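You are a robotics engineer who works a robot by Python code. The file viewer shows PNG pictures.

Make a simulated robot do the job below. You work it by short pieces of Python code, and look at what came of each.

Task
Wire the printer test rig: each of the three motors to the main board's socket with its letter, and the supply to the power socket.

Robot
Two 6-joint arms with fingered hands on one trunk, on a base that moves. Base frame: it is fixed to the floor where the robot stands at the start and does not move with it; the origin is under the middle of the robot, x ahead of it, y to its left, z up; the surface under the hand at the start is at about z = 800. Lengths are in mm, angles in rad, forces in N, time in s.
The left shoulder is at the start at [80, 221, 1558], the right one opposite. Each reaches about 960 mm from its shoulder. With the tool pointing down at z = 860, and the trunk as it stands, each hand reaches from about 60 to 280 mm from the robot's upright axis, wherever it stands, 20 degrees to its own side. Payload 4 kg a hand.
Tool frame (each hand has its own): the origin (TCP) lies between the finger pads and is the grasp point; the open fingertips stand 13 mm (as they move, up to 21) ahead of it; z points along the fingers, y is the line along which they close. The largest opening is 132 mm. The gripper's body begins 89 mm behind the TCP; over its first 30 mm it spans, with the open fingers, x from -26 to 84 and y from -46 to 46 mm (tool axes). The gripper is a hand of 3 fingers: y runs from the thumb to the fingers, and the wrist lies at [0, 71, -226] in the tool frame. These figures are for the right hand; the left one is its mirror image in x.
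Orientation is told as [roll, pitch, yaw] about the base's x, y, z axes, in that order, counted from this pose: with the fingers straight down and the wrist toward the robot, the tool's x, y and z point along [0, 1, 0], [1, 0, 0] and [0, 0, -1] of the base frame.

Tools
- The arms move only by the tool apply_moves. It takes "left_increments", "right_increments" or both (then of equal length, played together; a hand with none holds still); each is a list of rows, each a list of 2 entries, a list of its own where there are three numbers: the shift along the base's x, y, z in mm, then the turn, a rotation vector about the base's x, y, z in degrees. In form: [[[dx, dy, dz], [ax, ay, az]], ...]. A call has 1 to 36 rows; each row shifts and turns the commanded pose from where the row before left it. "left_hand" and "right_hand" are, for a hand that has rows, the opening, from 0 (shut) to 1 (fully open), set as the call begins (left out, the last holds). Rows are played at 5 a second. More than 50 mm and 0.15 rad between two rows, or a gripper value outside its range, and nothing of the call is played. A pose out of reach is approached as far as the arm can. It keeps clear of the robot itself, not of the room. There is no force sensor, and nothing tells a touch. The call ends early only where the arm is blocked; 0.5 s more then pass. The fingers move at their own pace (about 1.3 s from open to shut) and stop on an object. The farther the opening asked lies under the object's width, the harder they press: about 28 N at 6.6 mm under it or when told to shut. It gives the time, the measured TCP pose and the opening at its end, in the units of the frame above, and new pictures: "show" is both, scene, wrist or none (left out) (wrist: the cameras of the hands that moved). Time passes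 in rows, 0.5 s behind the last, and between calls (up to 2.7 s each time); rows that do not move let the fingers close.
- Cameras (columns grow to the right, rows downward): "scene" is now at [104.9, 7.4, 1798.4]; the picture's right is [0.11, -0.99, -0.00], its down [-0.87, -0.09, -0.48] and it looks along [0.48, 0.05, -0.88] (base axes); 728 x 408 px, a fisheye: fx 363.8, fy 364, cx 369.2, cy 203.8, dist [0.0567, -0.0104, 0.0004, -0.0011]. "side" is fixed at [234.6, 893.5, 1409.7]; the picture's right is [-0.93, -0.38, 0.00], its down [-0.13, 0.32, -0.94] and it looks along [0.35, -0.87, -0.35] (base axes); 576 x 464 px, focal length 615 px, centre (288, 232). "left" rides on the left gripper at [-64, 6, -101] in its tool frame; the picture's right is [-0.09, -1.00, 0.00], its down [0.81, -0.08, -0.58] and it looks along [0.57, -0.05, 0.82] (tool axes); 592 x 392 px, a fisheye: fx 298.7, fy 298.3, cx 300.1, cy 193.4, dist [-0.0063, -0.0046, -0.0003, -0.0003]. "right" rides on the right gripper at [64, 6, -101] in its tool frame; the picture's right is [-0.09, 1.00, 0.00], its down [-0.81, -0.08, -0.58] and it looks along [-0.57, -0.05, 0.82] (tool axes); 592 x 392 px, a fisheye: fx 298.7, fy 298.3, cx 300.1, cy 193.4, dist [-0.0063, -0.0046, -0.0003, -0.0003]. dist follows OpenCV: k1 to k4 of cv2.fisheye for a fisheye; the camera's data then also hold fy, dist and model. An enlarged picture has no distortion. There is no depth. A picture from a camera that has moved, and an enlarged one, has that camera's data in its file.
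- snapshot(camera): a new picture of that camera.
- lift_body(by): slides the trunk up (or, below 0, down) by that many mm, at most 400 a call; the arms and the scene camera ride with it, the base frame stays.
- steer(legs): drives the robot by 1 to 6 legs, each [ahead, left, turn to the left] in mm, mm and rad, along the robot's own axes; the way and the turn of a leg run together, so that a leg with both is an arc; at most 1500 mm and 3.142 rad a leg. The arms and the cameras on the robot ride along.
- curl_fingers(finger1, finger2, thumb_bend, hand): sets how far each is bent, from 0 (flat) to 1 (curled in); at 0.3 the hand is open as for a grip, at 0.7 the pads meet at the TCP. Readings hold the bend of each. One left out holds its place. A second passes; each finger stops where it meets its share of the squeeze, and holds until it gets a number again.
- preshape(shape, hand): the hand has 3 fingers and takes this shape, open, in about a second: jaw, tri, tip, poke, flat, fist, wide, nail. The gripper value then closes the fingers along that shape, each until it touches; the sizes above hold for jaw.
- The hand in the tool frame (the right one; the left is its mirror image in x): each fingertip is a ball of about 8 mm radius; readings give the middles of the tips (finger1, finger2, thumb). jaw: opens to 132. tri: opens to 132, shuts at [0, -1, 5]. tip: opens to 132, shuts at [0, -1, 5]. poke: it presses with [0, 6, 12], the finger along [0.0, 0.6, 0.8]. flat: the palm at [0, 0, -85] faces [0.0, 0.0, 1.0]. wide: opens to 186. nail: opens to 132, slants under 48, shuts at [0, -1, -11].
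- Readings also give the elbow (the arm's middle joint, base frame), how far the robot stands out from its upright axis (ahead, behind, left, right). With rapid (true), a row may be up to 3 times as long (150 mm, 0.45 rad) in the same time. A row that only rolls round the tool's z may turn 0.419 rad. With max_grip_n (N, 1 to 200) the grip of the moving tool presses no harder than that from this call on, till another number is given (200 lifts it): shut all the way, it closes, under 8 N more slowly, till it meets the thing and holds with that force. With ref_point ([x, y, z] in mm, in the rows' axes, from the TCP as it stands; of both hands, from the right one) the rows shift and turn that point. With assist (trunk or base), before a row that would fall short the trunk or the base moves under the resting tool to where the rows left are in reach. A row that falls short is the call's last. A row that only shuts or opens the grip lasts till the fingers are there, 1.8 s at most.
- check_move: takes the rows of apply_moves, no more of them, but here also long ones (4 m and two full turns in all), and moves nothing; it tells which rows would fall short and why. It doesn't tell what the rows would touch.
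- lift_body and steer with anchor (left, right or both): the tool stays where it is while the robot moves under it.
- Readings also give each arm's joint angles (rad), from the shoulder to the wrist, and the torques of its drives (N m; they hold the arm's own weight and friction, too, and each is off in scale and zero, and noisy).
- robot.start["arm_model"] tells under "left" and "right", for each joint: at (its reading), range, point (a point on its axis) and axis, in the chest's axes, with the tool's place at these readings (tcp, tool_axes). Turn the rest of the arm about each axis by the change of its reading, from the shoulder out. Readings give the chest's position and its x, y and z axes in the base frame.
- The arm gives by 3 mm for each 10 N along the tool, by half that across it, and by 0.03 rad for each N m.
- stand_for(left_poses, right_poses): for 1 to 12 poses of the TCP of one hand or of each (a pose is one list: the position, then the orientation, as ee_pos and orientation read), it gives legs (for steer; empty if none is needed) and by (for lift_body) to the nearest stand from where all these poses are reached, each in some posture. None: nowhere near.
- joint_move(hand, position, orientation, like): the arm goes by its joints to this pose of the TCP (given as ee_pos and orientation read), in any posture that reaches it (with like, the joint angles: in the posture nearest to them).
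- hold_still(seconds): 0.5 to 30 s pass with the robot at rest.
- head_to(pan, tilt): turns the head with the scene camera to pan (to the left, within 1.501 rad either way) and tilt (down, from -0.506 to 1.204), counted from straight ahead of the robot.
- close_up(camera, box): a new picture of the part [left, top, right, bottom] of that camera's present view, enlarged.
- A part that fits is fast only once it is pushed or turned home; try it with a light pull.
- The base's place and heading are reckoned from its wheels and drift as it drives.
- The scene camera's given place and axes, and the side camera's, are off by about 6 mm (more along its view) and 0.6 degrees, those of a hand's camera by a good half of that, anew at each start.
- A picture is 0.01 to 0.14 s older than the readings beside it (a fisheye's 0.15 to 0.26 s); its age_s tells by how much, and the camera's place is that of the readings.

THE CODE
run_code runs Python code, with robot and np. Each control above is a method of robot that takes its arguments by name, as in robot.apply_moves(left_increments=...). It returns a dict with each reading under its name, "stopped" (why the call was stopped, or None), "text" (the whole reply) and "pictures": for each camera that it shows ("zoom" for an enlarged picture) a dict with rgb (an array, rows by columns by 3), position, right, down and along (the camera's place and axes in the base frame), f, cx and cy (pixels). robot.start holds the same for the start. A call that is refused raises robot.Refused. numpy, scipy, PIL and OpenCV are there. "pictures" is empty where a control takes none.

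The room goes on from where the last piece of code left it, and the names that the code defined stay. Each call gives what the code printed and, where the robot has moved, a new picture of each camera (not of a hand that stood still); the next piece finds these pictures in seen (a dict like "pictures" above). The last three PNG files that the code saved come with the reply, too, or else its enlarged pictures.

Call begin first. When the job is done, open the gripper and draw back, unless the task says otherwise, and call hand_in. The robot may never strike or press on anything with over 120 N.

Request:
begin()

```text
The code runs in /workdir/runs/start0.
time_s: 0.0
left_ee_pos: [648.1, 214.0, 984.5]
left_orientation: [-0.001, -0.001, 0.001]
left_opening: 131.9
left_shape: jaw
left_bend: [0.3, 0.3, 0.3]
left_fingertips: [[-11.8, 74.0, 4.8], [11.8, 74.2, 5.0], [-0.2, -74.6, 3.7]]
left_joint angles: [-0.01, 0.956, 0.0, 0.244, 0.007, -1.894, 0.01]
left_joint torques: [-0.47, 19.63, -0.87, 5.46, -0.02, -0.44, 0.13]
left_elbow: [407.5, 219.6, 1371.5]
right_ee_pos: [601.3, -220.5, 943.7]
right_orientation: [0.0, 0.001, 0.0]
right_opening: 132.0
right_shape: jaw
right_bend: [0.3, 0.3, 0.3]
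right_fingertips: [[12.0, 74.4, 5.0], [-12.5, 74.5, 4.4], [0.4, -74.5, 4.3]]
right_joint angles: [0.0, 0.675, 0.0, 0.654, 0.0, -2.025, 0.0]
right_joint torques: [-0.13, 20.72, -0.69, 6.48, -0.16, -0.27, -0.09]
right_elbow: [346.0, -219.7, 1289.8]
trunk travel left (down, up): [-811.0, 29.0]
robot x, y, heading: [1.3, -1.6, -0.002]
stands out: [773.0, 290.0, 293.0, 293.0]
chest position: [5.8, 0.4, 1559.1]
chest axes: [[1.0, 0.0, -0.0038], [0.0, 1.0, 0.0], [0.0038, 0.0, 1.0]]
head pan, tilt: [0.108, 1.063]
at 0 s; pictures: scene, right, left, side
```

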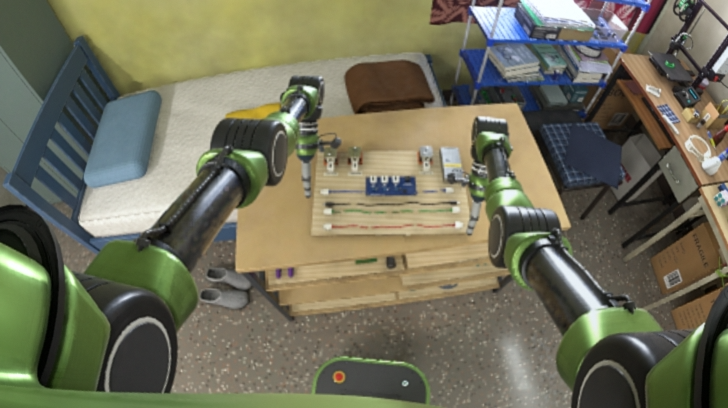

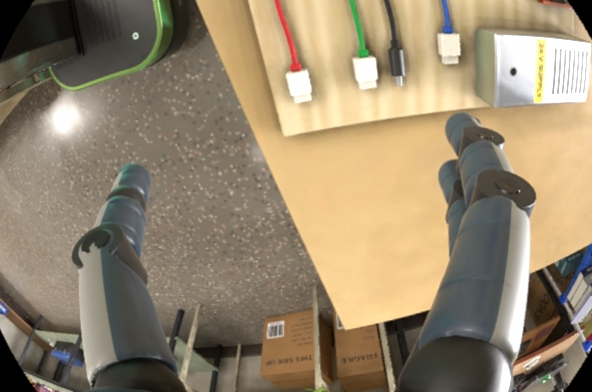

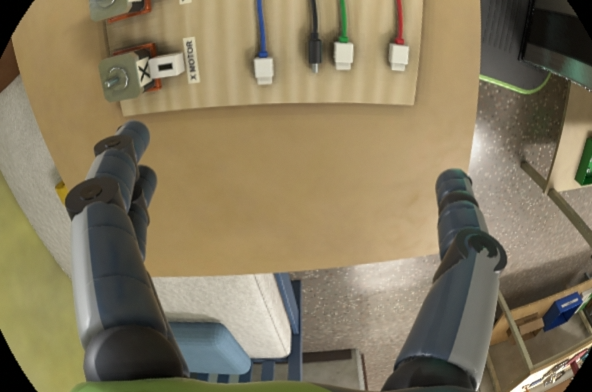

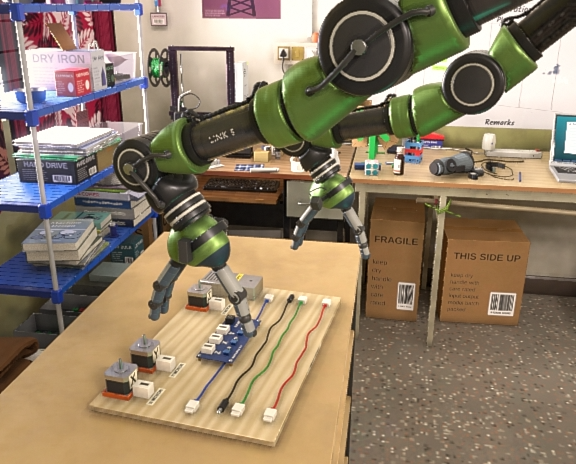

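```python
import pickle, json
from PIL import Image
print({k:(v if k not in('pictures','arm_model','text') else None) for k,v in robot.start.items()})
print(robot.start['arm_model'])
for c,p in robot.start['pictures'].items():
    print(c,{k:v for k,v in p.items() if k!='rgb'})
r=robot.close_up(camera='scene',box=[300,130,480,250])
Image.fromarray(r['pictures']['zoom']['rgb']).save('a.png')
print({k:v for k,v in r['pictures']['zoom'].items() if k!='rgb'})
r=robot.close_up(camera='side',box=[80,260,350,450])
Image.fromarray(r['pictures']['zoom']['rgb']).save('b.png')
print(r['pictures']['zoom']['rgb'].shape)
```

```text
{'stopped': None, 'text': None, 'time_s': 0.0, 'left_ee_pos': [648.1, 214.0, 984.5], 'left_orientation': [-0.001, -0.001, 0.001], 'left_opening': 131.9, 'left_shape': 'jaw', 'left_bend': [0.3, 0.3, 0.3], 'left_fingertips': [[-11.8, 74.0, 4.8], [11.8, 74.2, 5.0], [-0.2, -74.6, 3.7]], 'left_joint angles': [-0.01, 0.956, 0.0, 0.244, 0.007, -1.894, 0.01], 'left_joint torques': [-0.47, 19.63, -0.87, 5.46, -0.02, -0.44, 0.13], 'left_elbow': [407.5, 219.6, 1371.5], 'right_ee_pos': [601.3, -220.5, 943.7], 'right_orientation': [0.0, 0.001, 0.0], 'right_opening': 132.0, 'right_shape': 'jaw', 'right_bend': [0.3, 0.3, 0.3], 'right_fingertips': [[12.0, 74.4, 5.0], [-12.5, 74.5, 4.4], [0.4, -74.5, 4.3]], 'right_joint angles': [0.0, 0.675, 0.0, 0.654, 0.0, -2.025, 0.0], 'right_joint torques': [-0.13, 20.72, -0.69, 6.48, -0.16, -0.27, -0.09], 'right_elbow': [346.0, -219.7, 1289.8], 'trunk travel left (down, up)': [-811.0, 29.0], 'robot x, y, heading': [1.3, -1.6, -0.002], 'stands out': [773.0, 290.0, 293.0, 293.0], 'chest position': [5.8, 0.4, 1559.1], 'chest axes': [[1.0, 0.0, -0.0038], [0.0, 1.0, 0.0], [0.0038, 0.0, 1.0]], 'head pan, tilt': [0.108, 1.063], 'pictures':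 None, 'arm_model': None}
{'left': {'at': [-0.00995, 0.95609, 0.0, 0.244, 0.00663, -1.89316, 0.00977], 'range': [[-1.8675, 1.8675], [-1.15192, 2.16421], [0.0, 0.0], [0.03491, 2.56563], [-2.86234, 2.86234], [-2.00713, 2.00713], [-3.00197, 3.00197]], 'point': [[73.6, 220.9, 104.0], [74.0, 220.9, 0.4], [166.2, 219.9, -64.1], [403.0, 217.6, -183.6], [491.5, 216.7, -258.3], [708.6, 214.5, -341.7], [664.0, 214.5, -395.7]], 'axis': [[-0.0038, 0.0, 1.0], [-0.01, -0.9999, 0.0], [0.0, 0.0, 0.0], [-0.01, -0.9999, 0.0], [-0.9334, 0.0093, 0.3588], [-0.0076, -1.0, 0.0062], [0.6361, 0.0, 0.7716]], 'slides': [False, False, False, False, False, False, False], 'tcp': [639.8, 214.5, -567.9], 'tool_axes': [[0.0, 1.0, 0.0], [1.0, 0.0, 0.0087], [0.0087, 0.0, -1.0]]}, 'right': {'at': [0.0, 0.67492, 0.0, 0.6545, 0.0, -2.02493, 0.0], 'range': [[-1.8675, 1.8675], [-1.15192, 2.16421], [0.0, 0.0], [0.03491, 2.56563], [-2.86234, 2.86234], [-2.00713, 2.00713], [-3.00197, 3.00197]], 'point': [[73.6, -220.8, 104.0], [74.0, -220.8, 0.4], [144.7, -220.8, -87.1], [339.0, -220.8, -267.6], [436.4, -220.8, -330.3], [662.5, -220.8, -385.0], [617.8, -220.8, -438.9]], 'axis': [[0.0038, 0.0, -1.0], [0.0, -1.0, 0.0], [0.0, 0.0, 0.0], [0.0, -1.0, 0.0], [0.9719, 0.0, -0.2354], [0.0, -1.0, 0.0001], [-0.6379, -0.0001, -0.7701]], 'slides': [False, False, False, False, False, False, False], 'tcp': [593.2, -220.8, -611.1], 'tool_axes': [[0.0, 1.0, -0.0001], [1.0, 0.0, 0.0064], [0.0064, -0.0001, -1.0]]}}
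scene {'position': array([ 104.9,    7.4, 1798.4]), 'right': array([ 1.074e-01, -9.942e-01, -4.000e-04]), 'down': array([-0.8707, -0.0939, -0.4827]), 'along': array([ 0.4799,  0.0522, -0.8758]), 'f': 363.8, 'cx': 369.2, 'cy': 203.8, 'fy': 364.0, 'dist': array([ 0.0567, -0.0104,  0.0004, -0.0011]), 'model': 'fisheye', 'age_s': 0.195}
right {'position': array([ 606.6, -155.6, 1044. ]), 'right': array([ 0.9958, -0.092 , -0.0011]), 'down': array([-0.0746, -0.8145,  0.5754]), 'along': array([-0.0538, -0.5728, -0.8179]), 'f': 298.7, 'cx': 300.1, 'cy': 193.4, 'fy': 298.3, 'dist': array([-0.0063, -0.0046, -0.0003, -0.0003]), 'model': 'fisheye', 'age_s': 0.178}
left {'position': array([ 653.5,  149.6, 1086.5]), 'right': array([-0.9957, -0.0931, -0.0017]), 'down': array([-0.077 ,  0.8145,  0.5751]), 'along': array([-0.0522,  0.5727, -0.8181]), 'f': 298.7, 'cx': 300.1, 'cy': 193.4, 'fy': 298.3, 'dist': array([-0.0063, -0.0046, -0.0003, -0.0003]), 'model': 'fisheye', 'age_s': 0.194}
side {'position': array([ 234.6,  893.5, 1409.7]), 'right': array([-0.9262, -0.377 ,  0.    ]), 'down': array([-0.1312,  0.3223, -0.9375]), 'along': array([ 0.3534, -0.8683, -0.348 ]), 'f': 614.7, 'cx': 288.0, 'cy': 232.0, 'age_s': 0.116}
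{'position': array([ 104.9,    7.4, 1798.4]), 'right': array([ 1.074e-01, -9.942e-01, -4.000e-04]), 'down': array([-0.8707, -0.0939, -0.4827]), 'along': array([ 0.4799,  0.0522, -0.8758]), 'f': 1425.6, 'cx': 277.0, 'cy': 420.6, 'age_s': 0.195}
(464, 576, 3)
at 0 s; pictures: a.png, b.png
```

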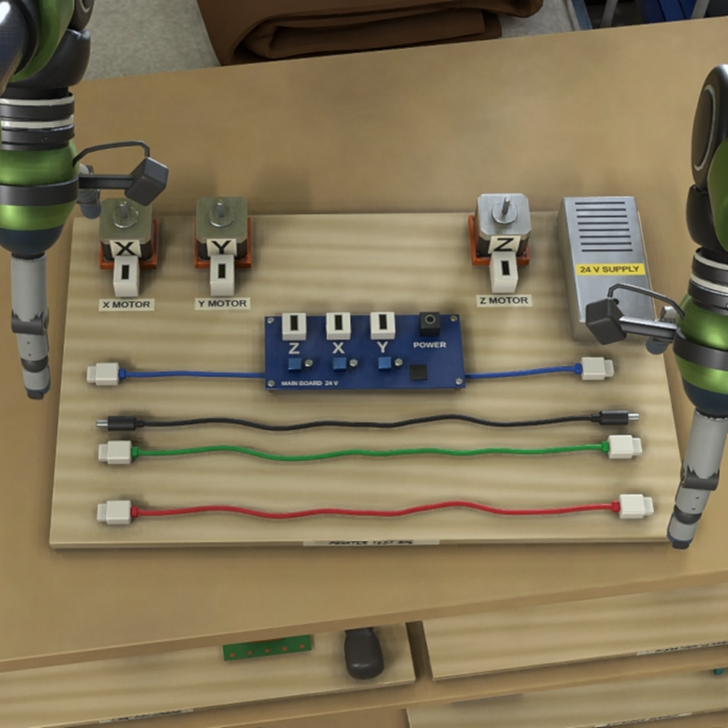

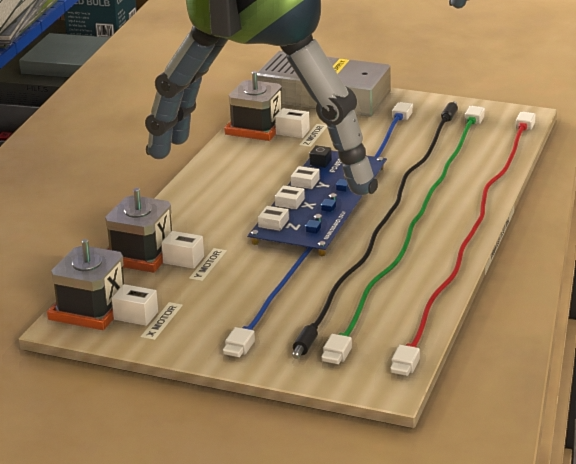

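```python
import cv2
def zoom(cam,box,fn=None):
    r=robot.close_up(camera=cam,box=box)
    p=r['pictures']['zoom']
    if fn: Image.fromarray(p['rgb']).save(fn)
    return p
z1=zoom('scene',[355,160,425,210],'a.png')
z2=zoom('side',[185,290,285,370],'b.png')
z3=zoom('left',[80,0,240,120],'c.png')
```

```text
at 0 s; pictures: a.png, b.png, c.png
```

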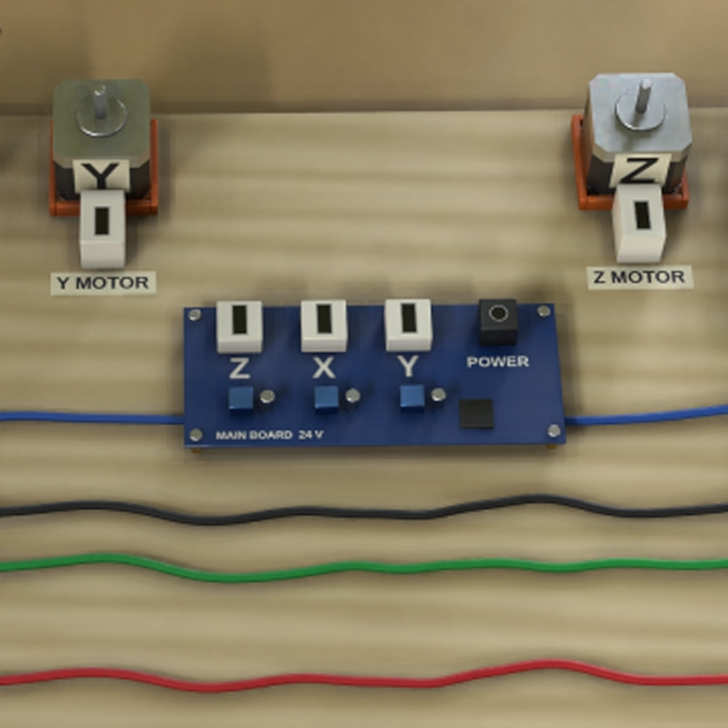

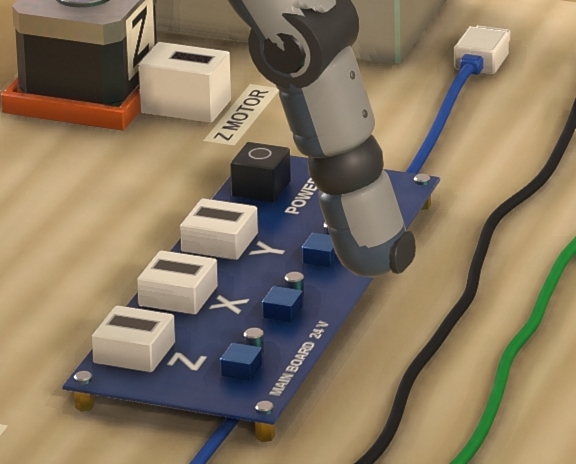

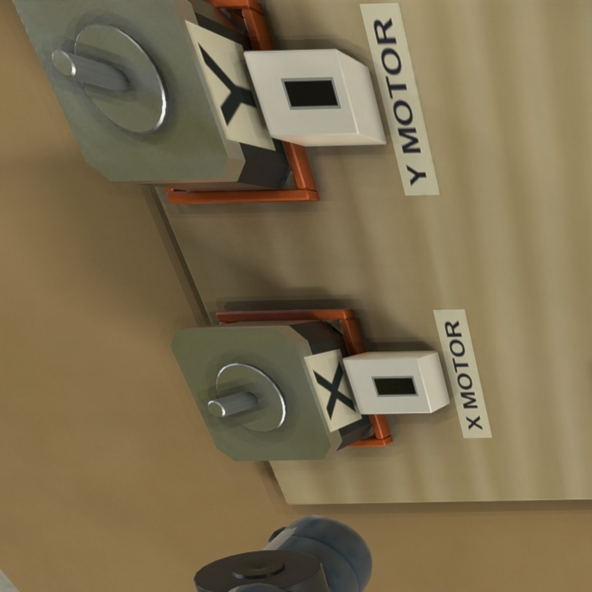

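```python
import time
from scipy.spatial.transform import Rotation as Rot
from scipy.optimize import least_squares
np.set_printoptions(precision=2,suppress=True,linewidth=160)
def camR(p): return np.array([p['right'],p['down'],p['along']]).T
def ray(p,uv):
    x=(uv[0]-p['cx'])/p['f']; y=(uv[1]-p['cy'])/p.get('fy',p['f'])
    if p.get('model')=='fisheye':
        td=np.hypot(x,y); k=p['dist']; t=td
        for _ in range(20):
            t=td/(1+k[0]*t**2+k[1]*t**4+k[2]*t**6+k[3]*t**8)
        d=np.array([x/td*np.sin(t),y/td*np.sin(t),np.cos(t)]) if td>1e-9 else np.array([0,0,1.])
    else:
        d=np.array([x,y,1.]); d/=np.linalg.norm(d)
    d=camR(p)@d
    return np.array(p['position'],float),d/np.linalg.norm(d)
def proj(p,X):
    X=np.atleast_2d(np.array(X,float)); c=(X-p['position'])@camR(p)
    if p.get('model')=='fisheye':
        r=np.hypot(c[:,0],c[:,1])+1e-12; t=np.arctan2(r,c[:,2]); k=p['dist']
        td=t*(1+k[0]*t**2+k[1]*t**4+k[2]*t**6+k[3]*t**8)
        x=c[:,0]/r*td; y=c[:,1]/r*td
    else:
        x=c[:,0]/c[:,2]; y=c[:,1]/c[:,2]
    return np.squeeze(np.c_[x*p['f']+p['cx'],y*p.get('fy',p['f'])+p['cy']])
def onz(p,uv,z):
    o,d=ray(p,uv); return o+d*(z-o[2])/d[2]
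def tri(*obs):
    A=np.zeros((3,3)); b=np.zeros(3); rs=[]
    for p,uv in obs:
        o,d=ray(p,uv); M=np.eye(3)-np.outer(d,d); A+=M; b+=M@o; rs.append((o,M))
    X=np.linalg.solve(A,b)
    return X,np.array([np.linalg.norm(M@(X-o)) for o,M in rs])
for n,a,b in [('bZ',(239,319),(133,322)),('bX',(324,318),(177,266)),('bY',(409,317),(218,213)),('bP',(498,313),(260,153)),('mZ',(641,216),(190,56)),('scr1',(194,315),(83,376)),('scr2',(196,434),(264,406)),('scr4',(554,430),(422,178))]:
    print(n,*tri((z1,a),(z2,b)))
print('mY',*tri((z1,(101,221)),(z3,(311,93))))
print('Ytop',*tri((z1,(100,89)),(z3,(64,63))))
print('label',*tri((z1,(51,294)),(z3,(439,194))))
print('label',*tri((z1,(156,294)),(z3,(399,4))))
```

```text
bZ [724.87  61.23 837.46] [2.47 2.47]
bX [728.93  25.7  837.47] [2.25 2.25]
bY [733.11  -9.82 837.45] [2.11 2.11]
bP [736.77 -46.76 840.62] [1.89 1.89]
mZ [ 794.48 -105.07  838.69] [2.24 2.24]
scr1 [731.41  81.05 827.81] [2.8 2.8]
scr2 [673.41  73.75 826.93] [2.51 2.51]
scr4 [689.85 -73.91 827.35] [1.51 1.51]
mY [779.82 124.27 822.35] [4.31 4.31]
Ytop [804.22 128.32 884.13] [3.55 3.55]
label [757.8  144.73 791.3 ] [3.33 3.33]
label [758.25  98.17 800.24] [3.7 3.7]
at 0 s; pictures: none, as the robot has not moved
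```

```python
AM=robot.start['arm_model']
R0=np.array([[0,1,0],[1,0,0],[0,0,-1.]]).T
def o2R(o): return Rot.from_euler('xyz',o).as_matrix()@R0
def R2o(R): return Rot.from_matrix(R@R0.T).as_euler('xyz')
def rv(ax,deg): 
    ax=np.array(ax,float); return Rot.from_rotvec(ax/np.linalg.norm(ax)*np.radians(deg)).as_matrix()
def fk(h,q,pts=False):
    m=AM[h]; R=np.eye(3); t=np.zeros(3); P=[]
    for i in range(7):
        p=np.array(m['point'][i]); P.append(R@p+t)
        a=np.array(m['axis'][i])
        if i==2: continue
        Ri=Rot.from_rotvec(a/np.linalg.norm(a)*(q[i]-m['at'][i])).as_matrix()
        t=t+R@(p-Ri@p); R=R@Ri
    out=(R@np.array(m['tcp'])+t, R@np.array(m['tool_axes']).T)
    return out+(np.array(P),) if pts else out
IDX=[0,1,3,4,5,6]
def ik(h,pos,R,chest,q0=None):
    m=AM[h]; rg=np.array(m['range'])[IDX]
    q0=np.array(m['at'] if q0 is None else q0,float)
    def f(x):
        q=np.zeros(7); q[IDX]=x; p,Rr=fk(h,q)
        return np.r_[p+chest-pos,200*Rot.from_matrix(Rr@R.T).as_rotvec()]
    s=least_squares(f,np.clip(q0[IDX],rg[:,0]+1e-3,rg[:,1]-1e-3),bounds=(rg[:,0],rg[:,1]),max_nfev=60)
    q=np.zeros(7); q[IDX]=s.x
    return q,np.linalg.norm(s.fun)
for h in ['left','right']:
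    print(fk(h,robot.start[h+'_joint angles']))
for cz in [1559,1400,1300,1200]:
  for cx in [6]:
    print('chest',cz,cx)
    for h,s in [('left',1),('right',-1)]:
        for pos in [(620,160*s,820),(780,140*s,850),(730,0,850),(620,-160*s,820)]:
            o=[]
            for roll in [-60,-30,0,30,60]:
                q,e=ik(h,np.array(pos),rv([0,0,1],6.5)@rv([1,0,0],roll)@R0,np.array([cx,0,cz]))
                o.append('%5.0f(%5.2f,%5.2f,%5.2f)'%(e,q[4],q[5],q[6]))
            print(h,pos,*o)
```

```text
(array([ 639.56,  214.41, -567.89]), array([[-0.  ,  1.  ,  0.01],
       [ 1.  ,  0.  , -0.  ],
       [-0.  ,  0.01, -1.  ]]))
(array([ 593.06, -220.8 , -611.18]), array([[-0.  ,  1.  ,  0.01],
       [ 1.  , -0.  , -0.  ],
       [-0.  ,  0.01, -1.  ]]))
chest 1559 6
left (620, 160, 820)    99( 0.65,-1.51,-0.58)    61( 0.41,-1.46,-0.25)    55( 0.13,-1.45, 0.15)    82(-0.13,-1.50, 0.52)   132(-0.34,-1.59, 0.77)
left (780, 140, 850)   164( 0.73,-1.35,-0.41)   136( 0.44,-1.31,-0.14)   134( 0.14,-1.31, 0.16)   158(-0.15,-1.37, 0.43)   202(-0.42,-1.45, 0.62)
left (730, 0, 850)   135( 0.86,-1.31,-0.35)   113( 0.56,-1.28,-0.03)   121( 0.26,-1.31, 0.30)   155(-0.01,-1.39, 0.58)   206(-0.25,-1.50, 0.76)
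left (620, -160, 820)   113( 1.04,-1.18,-0.31)    96( 0.72,-1.16, 0.09)   114( 0.42,-1.23, 0.48)   160( 0.19,-1.33, 0.77)   220(-0.00,-1.47, 0.96)
right (620, -160, 820)   116(-0.50,-1.56, 0.67)    73(-0.27,-1.49, 0.38)    55(-0.00,-1.46,-0.00)    73( 0.27,-1.49,-0.38)   117( 0.50,-1.56,-0.67)
right (780, -140, 850)   184(-0.58,-1.41, 0.50)   148(-0.30,-1.35, 0.28)   135( 0.00,-1.32, 0.00)   148( 0.30,-1.35,-0.28)   184( 0.58,-1.41,-0.50)
right (730, 0, 850)   191(-0.42,-1.48, 0.63)   147(-0.16,-1.39, 0.43)   123( 0.13,-1.34, 0.15)   126( 0.43,-1.34,-0.16)   156( 0.72,-1.38,-0.43)
right (620, 160, 820)   208(-0.18,-1.47, 0.81)   155( 0.04,-1.36, 0.62)   118( 0.30,-1.27, 0.33)   109( 0.59,-1.24,-0.02)   132( 0.89,-1.26,-0.36)
chest 1400 6
left (620, 160, 820)    28( 0.69,-1.89,-0.56)     0( 0.44,-1.99,-0.15)     3( 0.14,-2.01, 0.21)    19(-0.14,-1.90, 0.55)    67(-0.38,-1.97, 0.79)
left (780, 140, 850)   100( 0.78,-1.67,-0.37)    77( 0.46,-1.65,-0.10)    78( 0.14,-1.66, 0.19)   103(-0.18,-1.70, 0.44)   145(-0.48,-1.78, 0.61)
left (730, 0, 850)    68( 0.90,-1.63,-0.30)    51( 0.58,-1.63, 0.04)    64( 0.26,-1.67, 0.37)   101(-0.03,-1.73, 0.62)   152(-0.30,-1.83, 0.78)
left (620, -160, 820)    35( 1.05,-1.51,-0.26)    25( 0.71,-1.53, 0.19)    51( 0.41,-1.58, 0.59)   102( 0.17,-1.68, 0.86)   164(-0.04,-1.80, 1.02)
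right (620, -160, 820)    49(-0.54,-1.94, 0.67)     8(-0.28,-1.90, 0.38)     4(-0.00,-2.01,-0.00)     8( 0.28,-1.90,-0.39)    49( 0.54,-1.94,-0.67)
right (780, -140, 850)   124(-0.64,-1.73, 0.48)    91(-0.32,-1.69, 0.27)    79( 0.00,-1.67, 0.00)    91( 0.33,-1.69,-0.27)   124( 0.64,-1.73,-0.48)
right (730, 0, 850)   134(-0.48,-1.81, 0.62)    92(-0.18,-1.74, 0.44)    67( 0.13,-1.70, 0.18)    67( 0.45,-1.69,-0.12)    92( 0.77,-1.71,-0.39)
right (620, 160, 820)   151(-0.23,-1.81, 0.85)    96( 0.02,-1.71, 0.68)    56( 0.29,-1.64, 0.41)    42( 0.60,-1.60, 0.04)    59( 0.92,-1.60,-0.32)
chest 1300 6
left (620, 160, 820)    11( 0.70,-2.01,-0.59)    35( 0.42,-2.01,-0.22)    35( 0.14,-2.01, 0.21)    13(-0.13,-2.01, 0.58)    44(-0.38,-2.01, 0.85)
left (780, 140, 850)    70( 0.83,-1.86,-0.31)    51( 0.49,-1.85,-0.06)    55( 0.14,-1.87, 0.21)    80(-0.19,-1.91, 0.44)   119(-0.53,-1.97, 0.58)
left (730, 0, 850)    35( 0.94,-1.83,-0.23)    25( 0.60,-1.84, 0.10)    41( 0.27,-1.87, 0.42)    78(-0.04,-1.94, 0.64)   127(-0.34,-2.01, 0.77)
left (620, -160, 820)     1( 1.05,-1.67,-0.26)     4( 0.72,-1.67, 0.21)    25( 0.42,-1.80, 0.66)    77( 0.18,-1.89, 0.91)   138(-0.05,-2.01, 1.05)
right (620, -160, 820)    25(-0.55,-2.01, 0.71)    22(-0.28,-2.01, 0.40)    35(-0.00,-2.01,-0.00)    22( 0.28,-2.01,-0.40)    25( 0.55,-2.01,-0.71)
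right (780, -140, 850)    96(-0.69,-1.92, 0.43)    67(-0.35,-1.89, 0.24)    56( 0.00,-1.88, 0.00)    67( 0.35,-1.89,-0.24)    95( 0.69,-1.92,-0.43)
right (730, 0, 850)   107(-0.53,-2.00, 0.59)    68(-0.20,-1.94, 0.44)    44( 0.14,-1.91, 0.20)    41( 0.48,-1.89,-0.08)    62( 0.81,-1.90,-0.33)
right (620, 160, 820)   123(-0.26,-2.01, 0.85)    71( 0.02,-1.92, 0.71)    30( 0.30,-1.86, 0.46)    12( 0.62,-1.82, 0.11)    23( 0.95,-1.81,-0.26)
chest 1200 6
left (620, 160, 820)    76( 0.74,-2.01,-0.58)    86( 0.45,-2.01,-0.18)    85( 0.16,-2.01, 0.28)    76(-0.13,-2.01, 0.65)    86(-0.40,-2.01, 0.92)
left (780, 140, 850)    48( 0.88,-2.01,-0.24)    34( 0.52,-2.01,-0.00)    41( 0.15,-2.01, 0.24)    65(-0.21,-2.01, 0.44)   102(-0.56,-2.01, 0.59)
left (730, 0, 850)    11( 0.99,-1.99,-0.13)     7( 0.64,-2.01, 0.18)    27( 0.29,-2.01, 0.45)    65(-0.04,-2.01, 0.66)   114(-0.36,-2.01, 0.81)
left (620, -160, 820)    31( 1.06,-1.85,-0.16)    26( 0.73,-1.86, 0.31)     7( 0.45,-1.99, 0.73)    60( 0.18,-2.01, 0.95)   123(-0.05,-2.01, 1.11)
right (620, -160, 820)    79(-0.58,-2.01, 0.74)    82(-0.30,-2.01, 0.42)    87(-0.00,-2.01,-0.00)    82( 0.30,-2.01,-0.42)    80( 0.58,-2.01,-0.74)
right (780, -140, 850)    76(-0.73,-2.01, 0.41)    51(-0.37,-2.01, 0.22)    42( 0.00,-2.01, 0.00)    51( 0.37,-2.01,-0.22)    75( 0.73,-2.01,-0.41)
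right (730, 0, 850)    92(-0.55,-2.01, 0.61)    54(-0.21,-2.01, 0.45)    30( 0.14,-2.01, 0.22)    25( 0.50,-2.01,-0.05)    40( 0.85,-2.01,-0.30)
right (620, 160, 820)   108(-0.27,-2.01, 0.90)    54( 0.02,-2.01, 0.73)    13( 0.32,-2.01, 0.50)     8( 0.63,-1.93, 0.14)     4( 1.01,-2.01,-0.12)
at 0 s; pictures: none, as the robot has not moved
```

```python
sc=robot.start['pictures']['scene']; sd=robot.start['pictures']['side']
for uv in [(237,271),(400,252),(570,227),(519,104),(311,235),(467,233)]: print(uv,onz(sc,uv,795))
for uv in [(292,319),(497,291)]: print(uv,onz(sc,uv,0))
for uv in [(370,357)]: print(uv,onz(sc,uv,200),onz(sc,uv,300))
za=zoom('scene',[220,200,580,408],'a.png')
zb=zoom('right',[0,0,300,200],'b.png')
zc=zoom('left',[400,0,592,392],'c.png')
```

```text
(237, 271) [384.85 434.93 795.  ]
(400, 252) [502.94 -40.7  795.  ]
(570, 227) [ 638.77 -605.41  795.  ]
(519, 104) [1176.6 -484.6  795. ]
(311, 235) [528.4  231.15 795.  ]
(467, 233) [ 584.96 -243.32  795.  ]
(292, 319) [398.44 426.4    0.  ]
(497, 291) [ 645.5  -604.34    0.  ]
(370, 357) [243.6  19.6 200. ] [234.93  18.83 300.  ]
at 0 s; pictures: a.png, b.png, c.png
```

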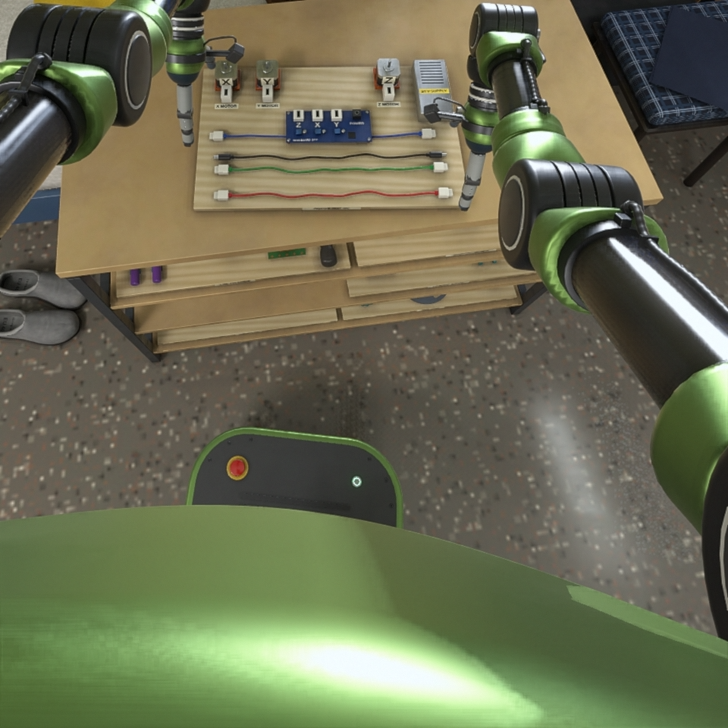

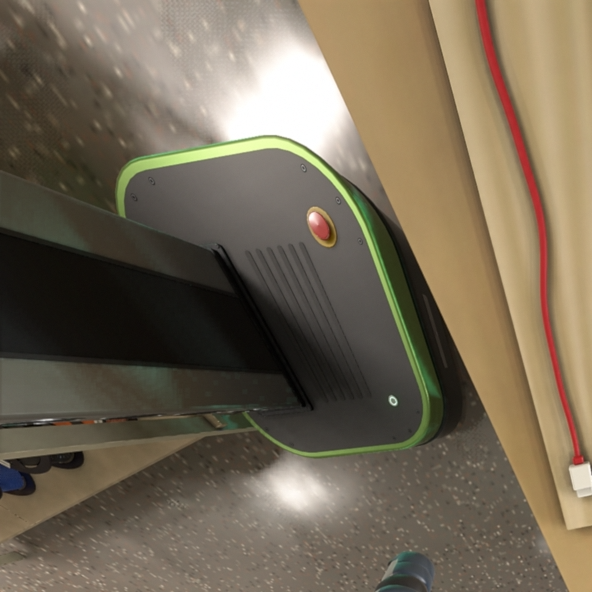

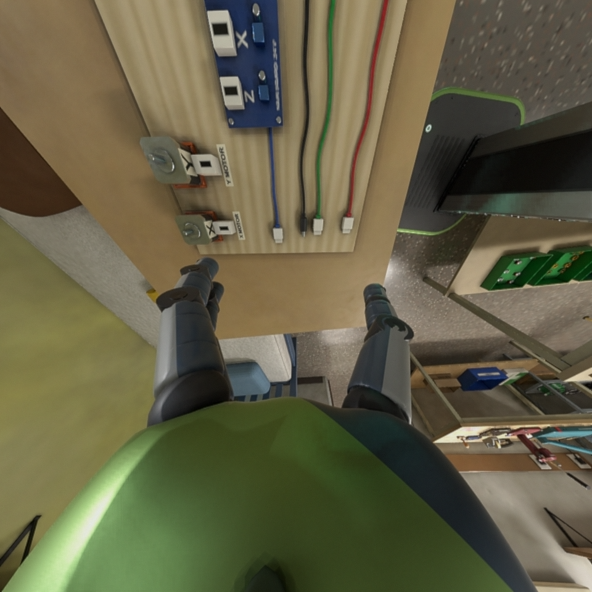

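```python
def st(r):
    global S
    S=r
    if r.get('stopped'): print('STOPPED',r['stopped'])
    return r
def show(r=None):
    r=r or S
    for h in ['left','right']:
        print(h,r[h+'_ee_pos'],np.degrees(r[h+'_orientation']),r[h+'_opening'],r[h+'_shape'],r[h+'_joint angles'])
    print('chest',r['chest position'],'base',r['robot x, y, heading'],'t',r['time_s'])
r=st(robot.steer(legs=[[0,-55,0],[0,0,0.115],[130,0,0]]))
print(r['text'])
```

```text
time_s: 3.5
left_ee_pos: [744.5, 247.9, 986.1]
left_orientation: [0.002, -0.001, 0.116]
left_opening: 131.9
left_shape: jaw
left_bend: [0.3, 0.3, 0.3]
left_fingertips: [[-11.8, 74.0, 4.8], [11.8, 74.2, 5.0], [-0.2, -74.6, 3.7]]
left_joint angles: [-0.01, 0.965, 0.0, 0.223, 0.007, -1.883, 0.01]
left_joint torques: [-0.23, 19.24, -1.16, 4.88, 0.0, -0.38, 0.05]
left_elbow: [508.0, 223.1, 1374.3]
right_ee_pos: [748.1, -189.7, 943.2]
right_orientation: [0.0, 0.0, 0.115]
right_opening: 132.0
right_shape: jaw
right_bend: [0.3, 0.3, 0.3]
right_fingertips: [[12.0, 74.4, 5.0], [-12.5, 74.5, 4.4], [0.4, -74.5, 4.3]]
right_joint angles: [0.0, 0.675, 0.0, 0.654, 0.0, -2.026, 0.0]
right_joint torques: [-0.66, 20.64, -0.33, 6.65, -0.15, -0.14, -0.1]
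right_elbow: [493.8, -218.3, 1289.0]
trunk travel left (down, up): [-811.0, 29.0]
robot x, y, heading: [125.7, -39.1, 0.122]
stands out: [772.0, 290.0, 293.0, 292.0]
chest position: [132.4, -40.0, 1558.2]
chest axes: [[0.9933, 0.1154, -0.0032], [-0.1154, 0.9933, -0.0001], [0.0031, 0.0004, 1.0]]
head pan, tilt: [0.108, 1.063]
at 4 s; pictures: scene, right, left, side
```

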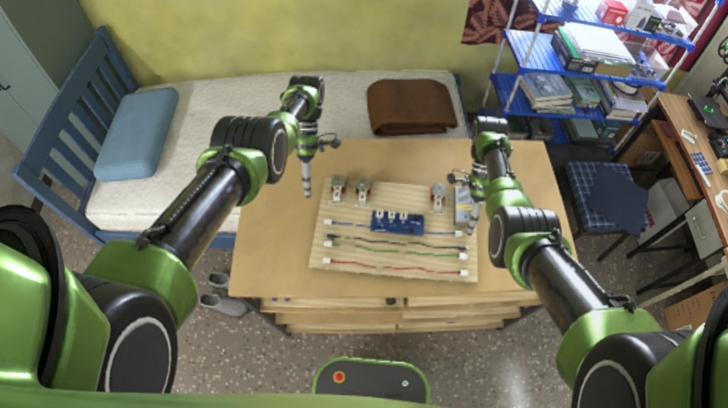

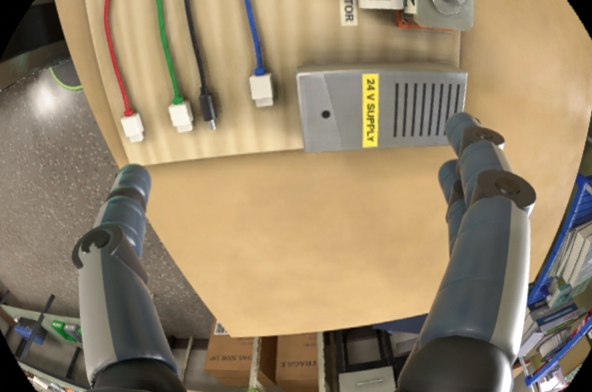

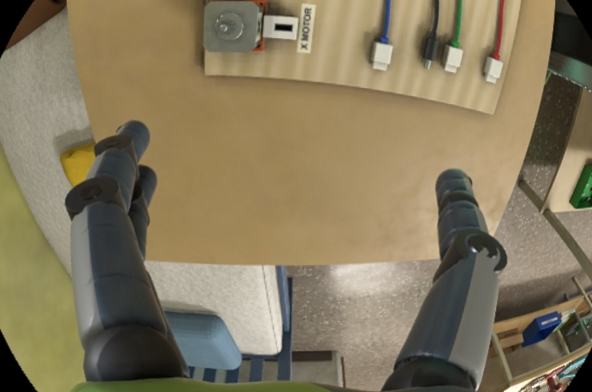

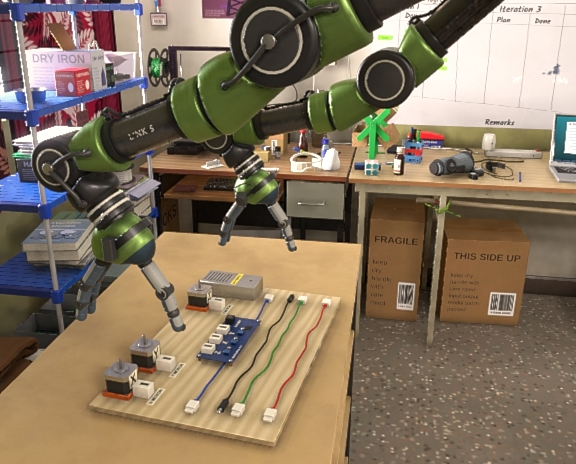

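```python
def pose(h,r=None):
    r=r or S
    return np.array(r[h+'_ee_pos'],float),o2R(r[h+'_orientation'])
def mkrows(p0,Ra,p1,Rb,step=25,astep=6,n=None):
    d=np.array(p1,float)-p0; w=Rot.from_matrix(Rb@Ra.T).as_rotvec(degrees=True)
    n=n or int(max(1,np.ceil(np.linalg.norm(d)/step),np.ceil(np.linalg.norm(w)/astep)))
    return [[list(map(float,d/n)),list(map(float,w/n))] for _ in range(n)]
Z=[[0.,0.,0.],[0.,0.,0.]]
def play(h,rows,grip=None,**kw):
    for i in range(0,len(rows),36):
        a={h+'_increments':rows[i:i+36]}
        if grip is not None: a[h+'_hand']=float(grip)
        r=st(robot.apply_moves(**a,**kw))
        if r.get('stopped'): break
    return r
def go(h,p=None,R=None,step=25,astep=6,grip=None,**kw):
    p0,Ra=pose(h)
    p=p0 if p is None else np.array(p,float); R=Ra if R is None else R
    r=play(h,mkrows(p0,Ra,p,R,step,astep),grip,**kw)
    p1,Rb=pose(h)
    e=np.linalg.norm(p1-p); ea=np.degrees(Rot.from_matrix(Rb@R.T).magnitude())
    if e>2 or ea>1: print('go',h,'err',p1-p,ea)
    return r
def grip(h,g,n=3,**kw): return play(h,[Z]*n,g,**kw)
for sh in ['tip','tri','nail']:
    r=st(robot.preshape(shape=sh,hand='left')); print(sh,r['left_opening'],r['left_fingertips'],r['left_bend'])
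    for g in [0.35,0.25,0.13,0.06,0.0]:
        r=grip('left',g,n=1); print('  ',g,r['left_opening'],r['left_fingertips'],r['left_bend'])
        if g==0.13:
            zl=zoom('left',[180,60,420,300]); zs=zoom('side',[60,230,200,350])
            Image.fromarray(np.hstack([cv2.resize(zl['rgb'],(464,464)),zs['rgb']])).save(sh+'.png')
```

```text
tip 131.9 [[-11.8, 74.0, 4.8], [11.8, 74.2, 5.0], [-0.2, -74.6, 3.7]] [0.3, 0.3, 0.3]
   0.35 46.6 [[-12.3, 31.3, 4.8], [11.9, 31.8, 5.2], [-0.4, -31.2, 4.2]] [0.56, 0.56, 0.56]
   0.25 32.8 [[-12.6, 24.0, 4.8], [11.6, 23.9, 5.0], [0.2, -25.4, 3.8]] [0.6, 0.6, 0.6]
   0.13 17.8 [[-11.7, 16.4, 5.7], [11.8, 16.5, 5.0], [0.1, -17.6, 4.5]] [0.65, 0.65, 0.65]
   0.06 7.2 [[-12.0, 12.2, 5.6], [12.1, 11.8, 5.7], [0.7, -12.4, 3.8]] [0.67, 0.67, 0.68]
   0.0 0.0 [[-11.4, 0.5, 2.6], [11.2, 0.7, 2.9], [0.5, -0.1, -0.9]] [0.73, 0.73, 0.76]
tri 129.6 [[-11.2, 65.0, 7.7], [12.1, 64.9, 7.7], [-0.2, -68.4, 6.2]] [0.35, 0.35, 0.31]
   0.35 45.9 [[-11.8, 31.2, 4.4], [12.5, 30.9, 5.2], [0.1, -31.9, 3.7]] [0.56, 0.56, 0.56]
   0.25 33.0 [[-11.9, 23.9, 4.6], [11.4, 24.1, 5.1], [0.2, -25.4, 3.6]] [0.6, 0.6, 0.6]
   0.13 16.8 [[-11.6, 16.9, 6.0], [12.0, 16.4, 5.8], [-0.6, -16.9, 4.2]] [0.64, 0.64, 0.65]
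   0.06 8.0 [[-12.2, 11.7, 5.1], [11.6, 10.7, 5.2], [0.3, -12.0, 3.4]] [0.68, 0.68, 0.67]
   0.0 0.0 [[-11.7, 0.2, 3.0], [11.7, -0.5, 2.6], [-0.1, -0.5, -0.2]] [0.73, 0.73, 0.74]
nail 130.2 [[-12.2, 68.3, 7.4], [11.4, 68.9, 7.8], [-0.1, -67.1, 7.4]] [0.33, 0.33, 0.31]
   0.35 45.8 [[-11.8, 30.7, -10.0], [11.4, 30.9, -10.3], [1.1, -31.6, -11.7]] [0.6, 0.6, 0.48]
   0.25 32.5 [[-12.6, 24.1, -11.7], [12.5, 23.5, -11.2], [-0.3, -26.2, -11.3]] [0.65, 0.65, 0.48]
   0.13 16.7 [[-11.3, 16.1, -10.5], [12.3, 15.8, -10.4], [0.1, -16.1, -11.7]] [0.71, 0.71, 0.51]
   0.06 8.1 [[-12.1, 11.9, -11.4], [12.1, 11.9, -10.7], [0.5, -13.0, -12.6]] [0.72, 0.72, 0.55]
   0.0 0.1 [[-11.5, 1.7, -14.5], [11.9, 2.5, -14.4], [-0.2, -1.4, -17.0]] [0.78, 0.78, 0.62]
at 29 s; pictures: scene, left, side, tip.png, tri.png, nail.png
```

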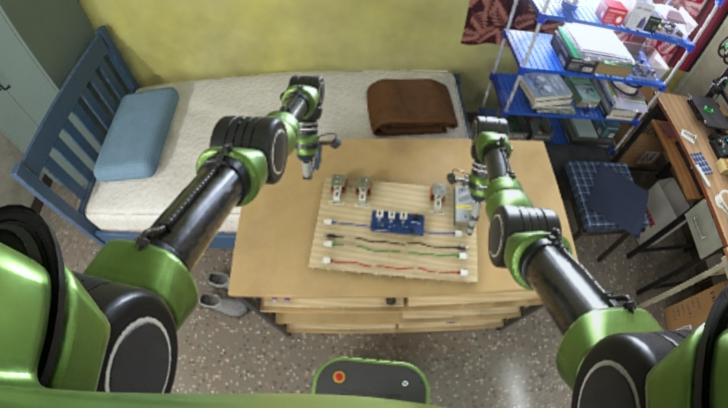

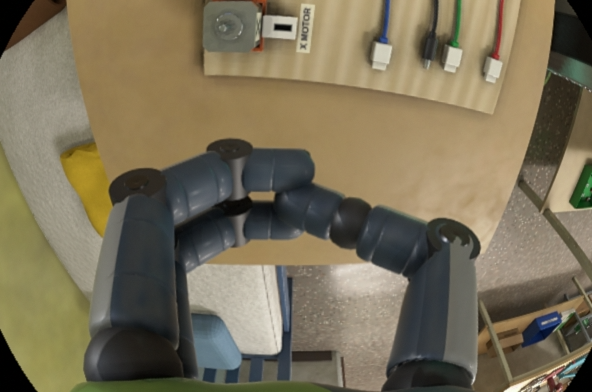

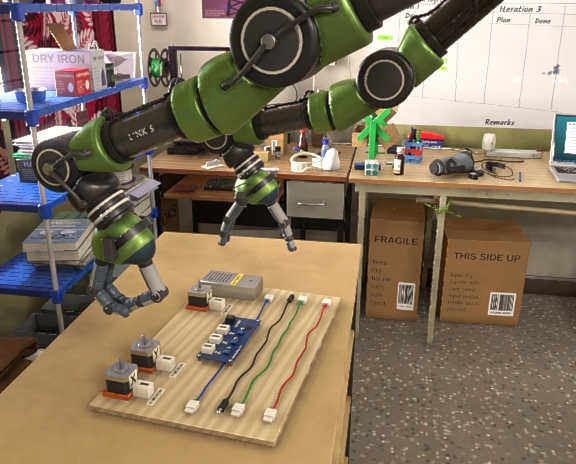

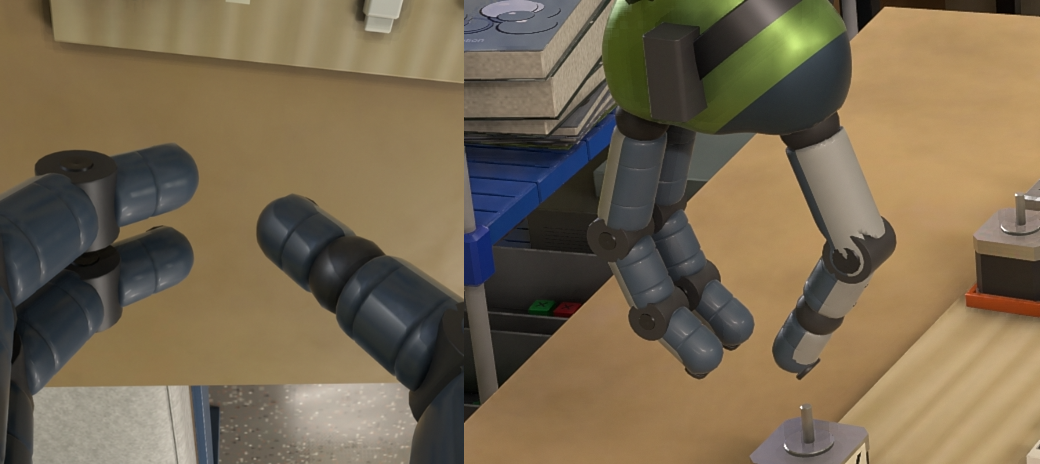

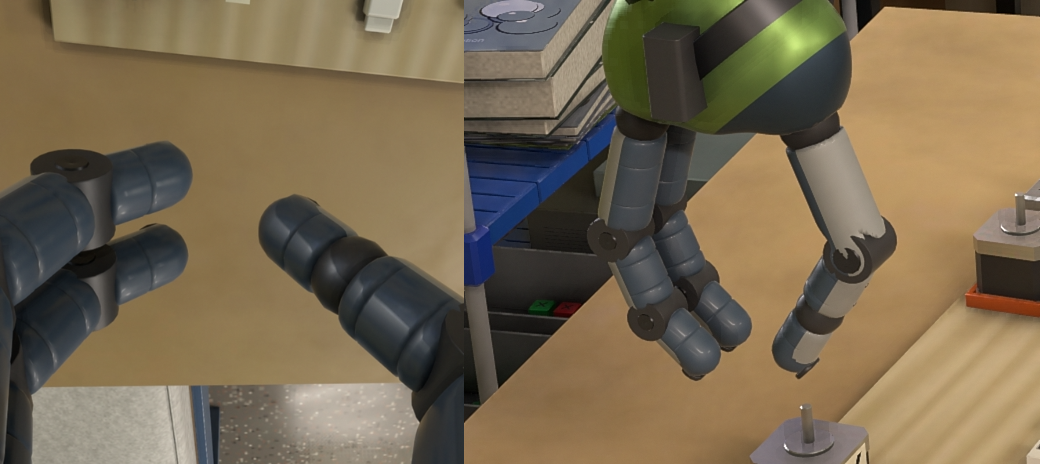

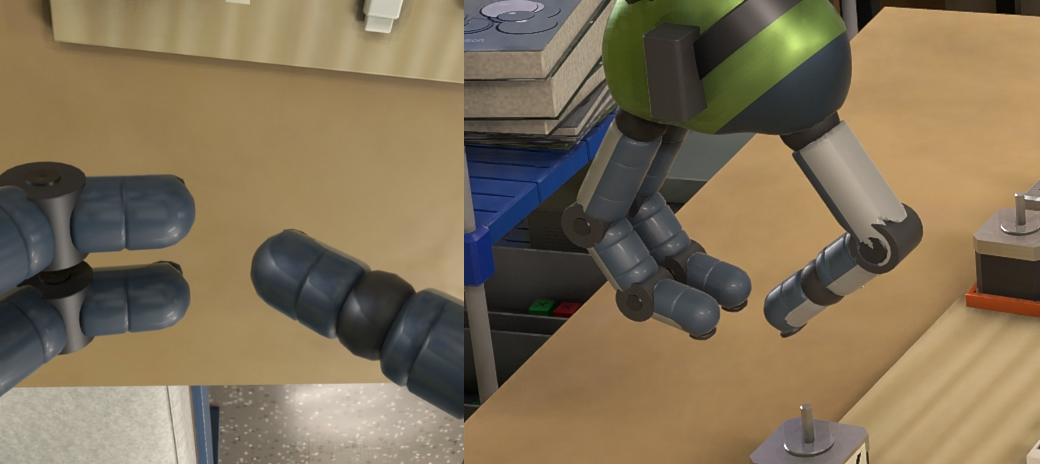

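```python
def chest(r=None):
    r=r or S
    return np.array(r['chest position'],float),np.array(r['chest axes']).T
def ikw(h,pos,R,cz=None,q0=None,cp=None):
    c,C=chest()
    if cp is not None: c=np.array(cp,float)
    if cz is not None: c=np.array([c[0],c[1],cz])
    return ik(h,C.T@(np.array(pos,float)-c),C.T@R,np.zeros(3),q0)
YAW=6.6
RZ=rv([0,0,1],YAW)
def Rt(roll=0,pitch=0,yaw=0): return RZ@rv([0,0,1],yaw)@rv([0,1,0],pitch)@rv([1,0,0],roll)@R0
for cz in [1559,1500,1450,1400,1350]:
  for pitch in [0,-20]:
    print('chest',cz,pitch)
    for h,s in [('left',1)]:
        for pos in [(580,160*s,820),(780,140*s,850),(730,0,850),(640,-160*s,820),(730,100,920)]:
            o=[]
            for roll in [-60,-30,0,30,60]:
                q,e=ikw(h,pos,Rt(roll,pitch),cz)
                o.append('%5.0f(%5.2f,%5.2f)'%(e,q[3],q[5]))
            print(h,pos,*o)
```

```text
chest 1559 0
left (580, 160, 820)    44( 0.21,-1.68)     0( 0.47,-1.74)     0( 0.75,-1.82)    11( 0.21,-1.65)    67( 0.21,-1.72)
left (780, 140, 850)   113( 0.21,-1.51)    78( 0.21,-1.46)    72( 0.21,-1.46)    97( 0.21,-1.51)   144( 0.21,-1.59)
left (730, 0, 850)    82( 0.21,-1.47)    53( 0.21,-1.44)    58( 0.21,-1.46)    95( 0.21,-1.53)   150( 0.21,-1.64)
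left (640, -160, 820)    68( 0.21,-1.29)    46( 0.21,-1.27)    64( 0.21,-1.33)   113( 0.21,-1.43)   176( 0.21,-1.56)
left (730, 100, 920)    53( 0.21,-1.72)    20( 0.21,-1.70)    18( 0.21,-1.70)    48( 0.21,-1.74)    99( 0.21,-1.82)
chest 1559 -20
left (580, 160, 820)    19( 0.21,-1.50)     0( 1.03,-1.63)     0( 1.20,-1.63)     0( 0.84,-1.66)    43( 0.21,-1.55)
left (780, 140, 850)    87( 0.21,-1.35)    38( 0.21,-1.26)    26( 0.21,-1.25)    60( 0.21,-1.31)   119( 0.21,-1.42)
left (730, 0, 850)    55( 0.21,-1.30)    12( 0.21,-1.23)    15( 0.21,-1.25)    61( 0.21,-1.34)   126( 0.21,-1.47)
left (640, -160, 820)    44( 0.21,-1.11)     9( 0.21,-1.05)    29( 0.21,-1.12)    86( 0.21,-1.26)   155( 0.21,-1.40)
left (730, 100, 920)    25( 0.21,-1.56)     0( 0.83,-1.70)     0( 0.91,-1.75)     9( 0.21,-1.56)    73( 0.21,-1.66)
chest 1500 0
left (580, 160, 820)    14( 0.21,-1.83)     5( 0.94,-2.01)    12( 1.07,-2.01)     3( 0.71,-2.01)    38( 0.21,-1.88)
left (780, 140, 850)    87( 0.21,-1.65)    53( 0.21,-1.61)    48( 0.21,-1.61)    74( 0.21,-1.65)   120( 0.21,-1.73)
left (730, 0, 850)    54( 0.21,-1.61)    26( 0.21,-1.59)    34( 0.21,-1.61)    72( 0.21,-1.68)   127( 0.21,-1.77)
left (640, -160, 820)    36( 0.21,-1.43)    16( 0.21,-1.43)    37( 0.21,-1.48)    88( 0.21,-1.57)   152( 0.21,-1.70)
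left (730, 100, 920)    29( 0.21,-1.86)     0( 0.40,-1.93)     0( 0.42,-1.95)    28( 0.21,-1.89)    77( 0.21,-1.96)
chest 1500 -20
left (580, 160, 820)     0( 0.67,-1.81)     0( 1.31,-1.82)     0( 1.44,-1.82)     0( 1.16,-1.89)    14( 0.21,-1.70)
left (780, 140, 850)    59( 0.21,-1.49)    10( 0.21,-1.42)     0( 0.31,-1.46)    34( 0.21,-1.46)    93( 0.21,-1.56)
left (730, 0, 850)    26( 0.21,-1.45)     0( 0.72,-1.57)     0( 0.64,-1.60)    36( 0.21,-1.49)   102( 0.21,-1.61)
left (640, -160, 820)    10( 0.21,-1.25)     0( 0.80,-1.38)     0( 0.27,-1.31)    60( 0.21,-1.40)   131( 0.21,-1.54)
left (730, 100, 920)     0( 0.21,-1.70)     0( 1.10,-1.90)     0( 1.14,-1.94)     0( 0.67,-1.90)    50( 0.21,-1.79)
chest 1450 0
left (580, 160, 820)     9( 0.03,-1.88)    54( 0.03,-1.84)    66( 0.03,-1.84)    37( 0.03,-1.85)    15( 0.21,-2.01)
left (780, 140, 850)    66( 0.21,-1.76)    34( 0.21,-1.73)    30( 0.21,-1.74)    56( 0.21,-1.77)   101( 0.21,-1.84)
left (730, 0, 850)    32( 0.21,-1.73)     7( 0.21,-1.72)    16( 0.21,-1.74)    54( 0.21,-1.80)   109( 0.21,-1.89)
left (640, -160, 820)    12( 0.21,-1.55)     0( 0.53,-1.66)    18( 0.21,-1.60)    70( 0.21,-1.69)   134( 0.21,-1.81)
left (730, 100, 920)    10( 0.21,-1.98)    17( 0.03,-1.88)    16( 0.03,-1.88)    12( 0.21,-2.01)    61( 0.12,-2.01)
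chest 1450 -20
left (580, 160, 820)     0( 1.01,-2.01)     0( 1.50,-1.97)     0( 1.61,-1.97)     8( 1.36,-2.01)     0( 0.62,-2.00)
left (780, 140, 850)    38( 0.21,-1.60)     0( 0.61,-1.71)     0( 0.78,-1.77)    15( 0.21,-1.59)    74( 0.21,-1.68)
left (730, 0, 850)     3( 0.21,-1.57)     0( 0.99,-1.74)     0( 0.92,-1.80)    17( 0.21,-1.62)    84( 0.21,-1.73)
left (640, -160, 820)     0( 0.72,-1.47)     0( 1.06,-1.54)     0( 0.79,-1.63)    40( 0.21,-1.53)   112( 0.21,-1.66)
left (730, 100, 920)     0( 0.79,-1.98)     6( 1.26,-2.01)    17( 1.30,-2.01)    16( 0.76,-2.01)    33( 0.21,-1.91)
chest 1400 0
left (580, 160, 820)    32( 0.03,-2.00)    75( 0.03,-1.98)    85( 0.03,-1.98)    57( 0.03,-1.98)     9( 0.03,-2.01)
left (780, 140, 850)    48( 0.21,-1.87)    18( 0.21,-1.85)    15( 0.21,-1.86)    40( 0.21,-1.89)    84( 0.21,-1.95)
left (730, 0, 850)    12( 0.21,-1.84)     9( 0.03,-1.76)     0( 0.21,-1.86)    39( 0.21,-1.91)    92( 0.21,-2.00)
left (640, -160, 820)    10( 0.03,-1.62)     0( 0.87,-1.83)     0( 0.21,-1.73)    53( 0.21,-1.81)   118( 0.21,-1.92)
left (730, 100, 920)     6( 0.03,-2.01)    31( 0.03,-1.99)    29( 0.03,-1.99)     4( 0.03,-2.01)    51( 0.03,-2.01)
chest 1400 -20
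left (580, 160, 820)    31( 1.26,-2.01)    17( 1.68,-2.01)    18( 1.77,-2.01)    37( 1.57,-2.01)    30( 0.03,-1.87)
left (780, 140, 850)    19( 0.21,-1.72)     0( 0.89,-1.90)     0( 0.99,-1.94)     0( 0.39,-1.80)    57( 0.21,-1.79)
left (730, 0, 850)     0( 0.76,-1.82)     0( 1.17,-1.89)     0( 1.10,-1.96)     1( 0.21,-1.74)    67( 0.21,-1.84)
left (640, -160, 820)     0( 1.02,-1.60)     0( 1.25,-1.68)     0( 1.01,-1.80)    23( 0.21,-1.65)    95( 0.21,-1.77)
left (730, 100, 920)    23( 1.01,-2.01)    31( 1.43,-2.01)    45( 1.47,-2.01)    42( 0.38,-2.01)    17( 0.19,-2.01)
chest 1350 0
left (580, 160, 820)    63( 0.03,-2.01)    99( 0.03,-2.01)   108( 0.03,-2.01)    81( 0.03,-2.01)    49( 0.03,-2.01)
left (780, 140, 850)    31( 0.21,-1.98)     3( 0.21,-1.97)     2( 0.21,-1.97)    26( 0.21,-2.00)    69( 0.14,-2.01)
left (730, 0, 850)     5( 0.03,-1.88)    24( 0.03,-1.87)    12( 0.03,-1.88)    25( 0.18,-2.01)    79( 0.07,-2.01)
left (640, -160, 820)    31( 0.03,-1.73)    42( 0.03,-1.73)     3( 0.68,-2.01)    39( 0.21,-1.92)   102( 0.18,-2.01)
left (730, 100, 920)    37( 0.03,-2.01)    51( 0.03,-2.01)    48( 0.03,-2.01)    36( 0.03,-2.01)    62( 0.03,-2.01)
chest 1350 -20
left (580, 160, 820)    81( 0.03,-1.95)   139( 0.03,-1.94)   156( 0.03,-1.96)   116( 0.03,-1.94)    51( 0.03,-1.99)
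left (780, 140, 850)     1( 0.21,-1.83)     8( 1.05,-2.01)    18( 1.12,-2.01)     5( 0.67,-2.01)    41( 0.21,-1.90)
left (730, 0, 850)     0( 1.00,-1.95)     1( 1.32,-2.01)    20( 1.24,-2.01)     7( 0.57,-2.01)    51( 0.21,-1.95)
left (640, -160, 820)     0( 1.23,-1.70)     0( 1.40,-1.80)     0( 1.17,-1.95)     8( 0.21,-1.76)    80( 0.21,-1.88)
left (730, 100, 920)    52( 0.03,-1.96)    91( 0.03,-1.96)    92( 0.03,-1.96)    54( 0.03,-1.97)     8( 0.03,-2.01)
at 29 s; pictures: none, as the robot has not moved
```

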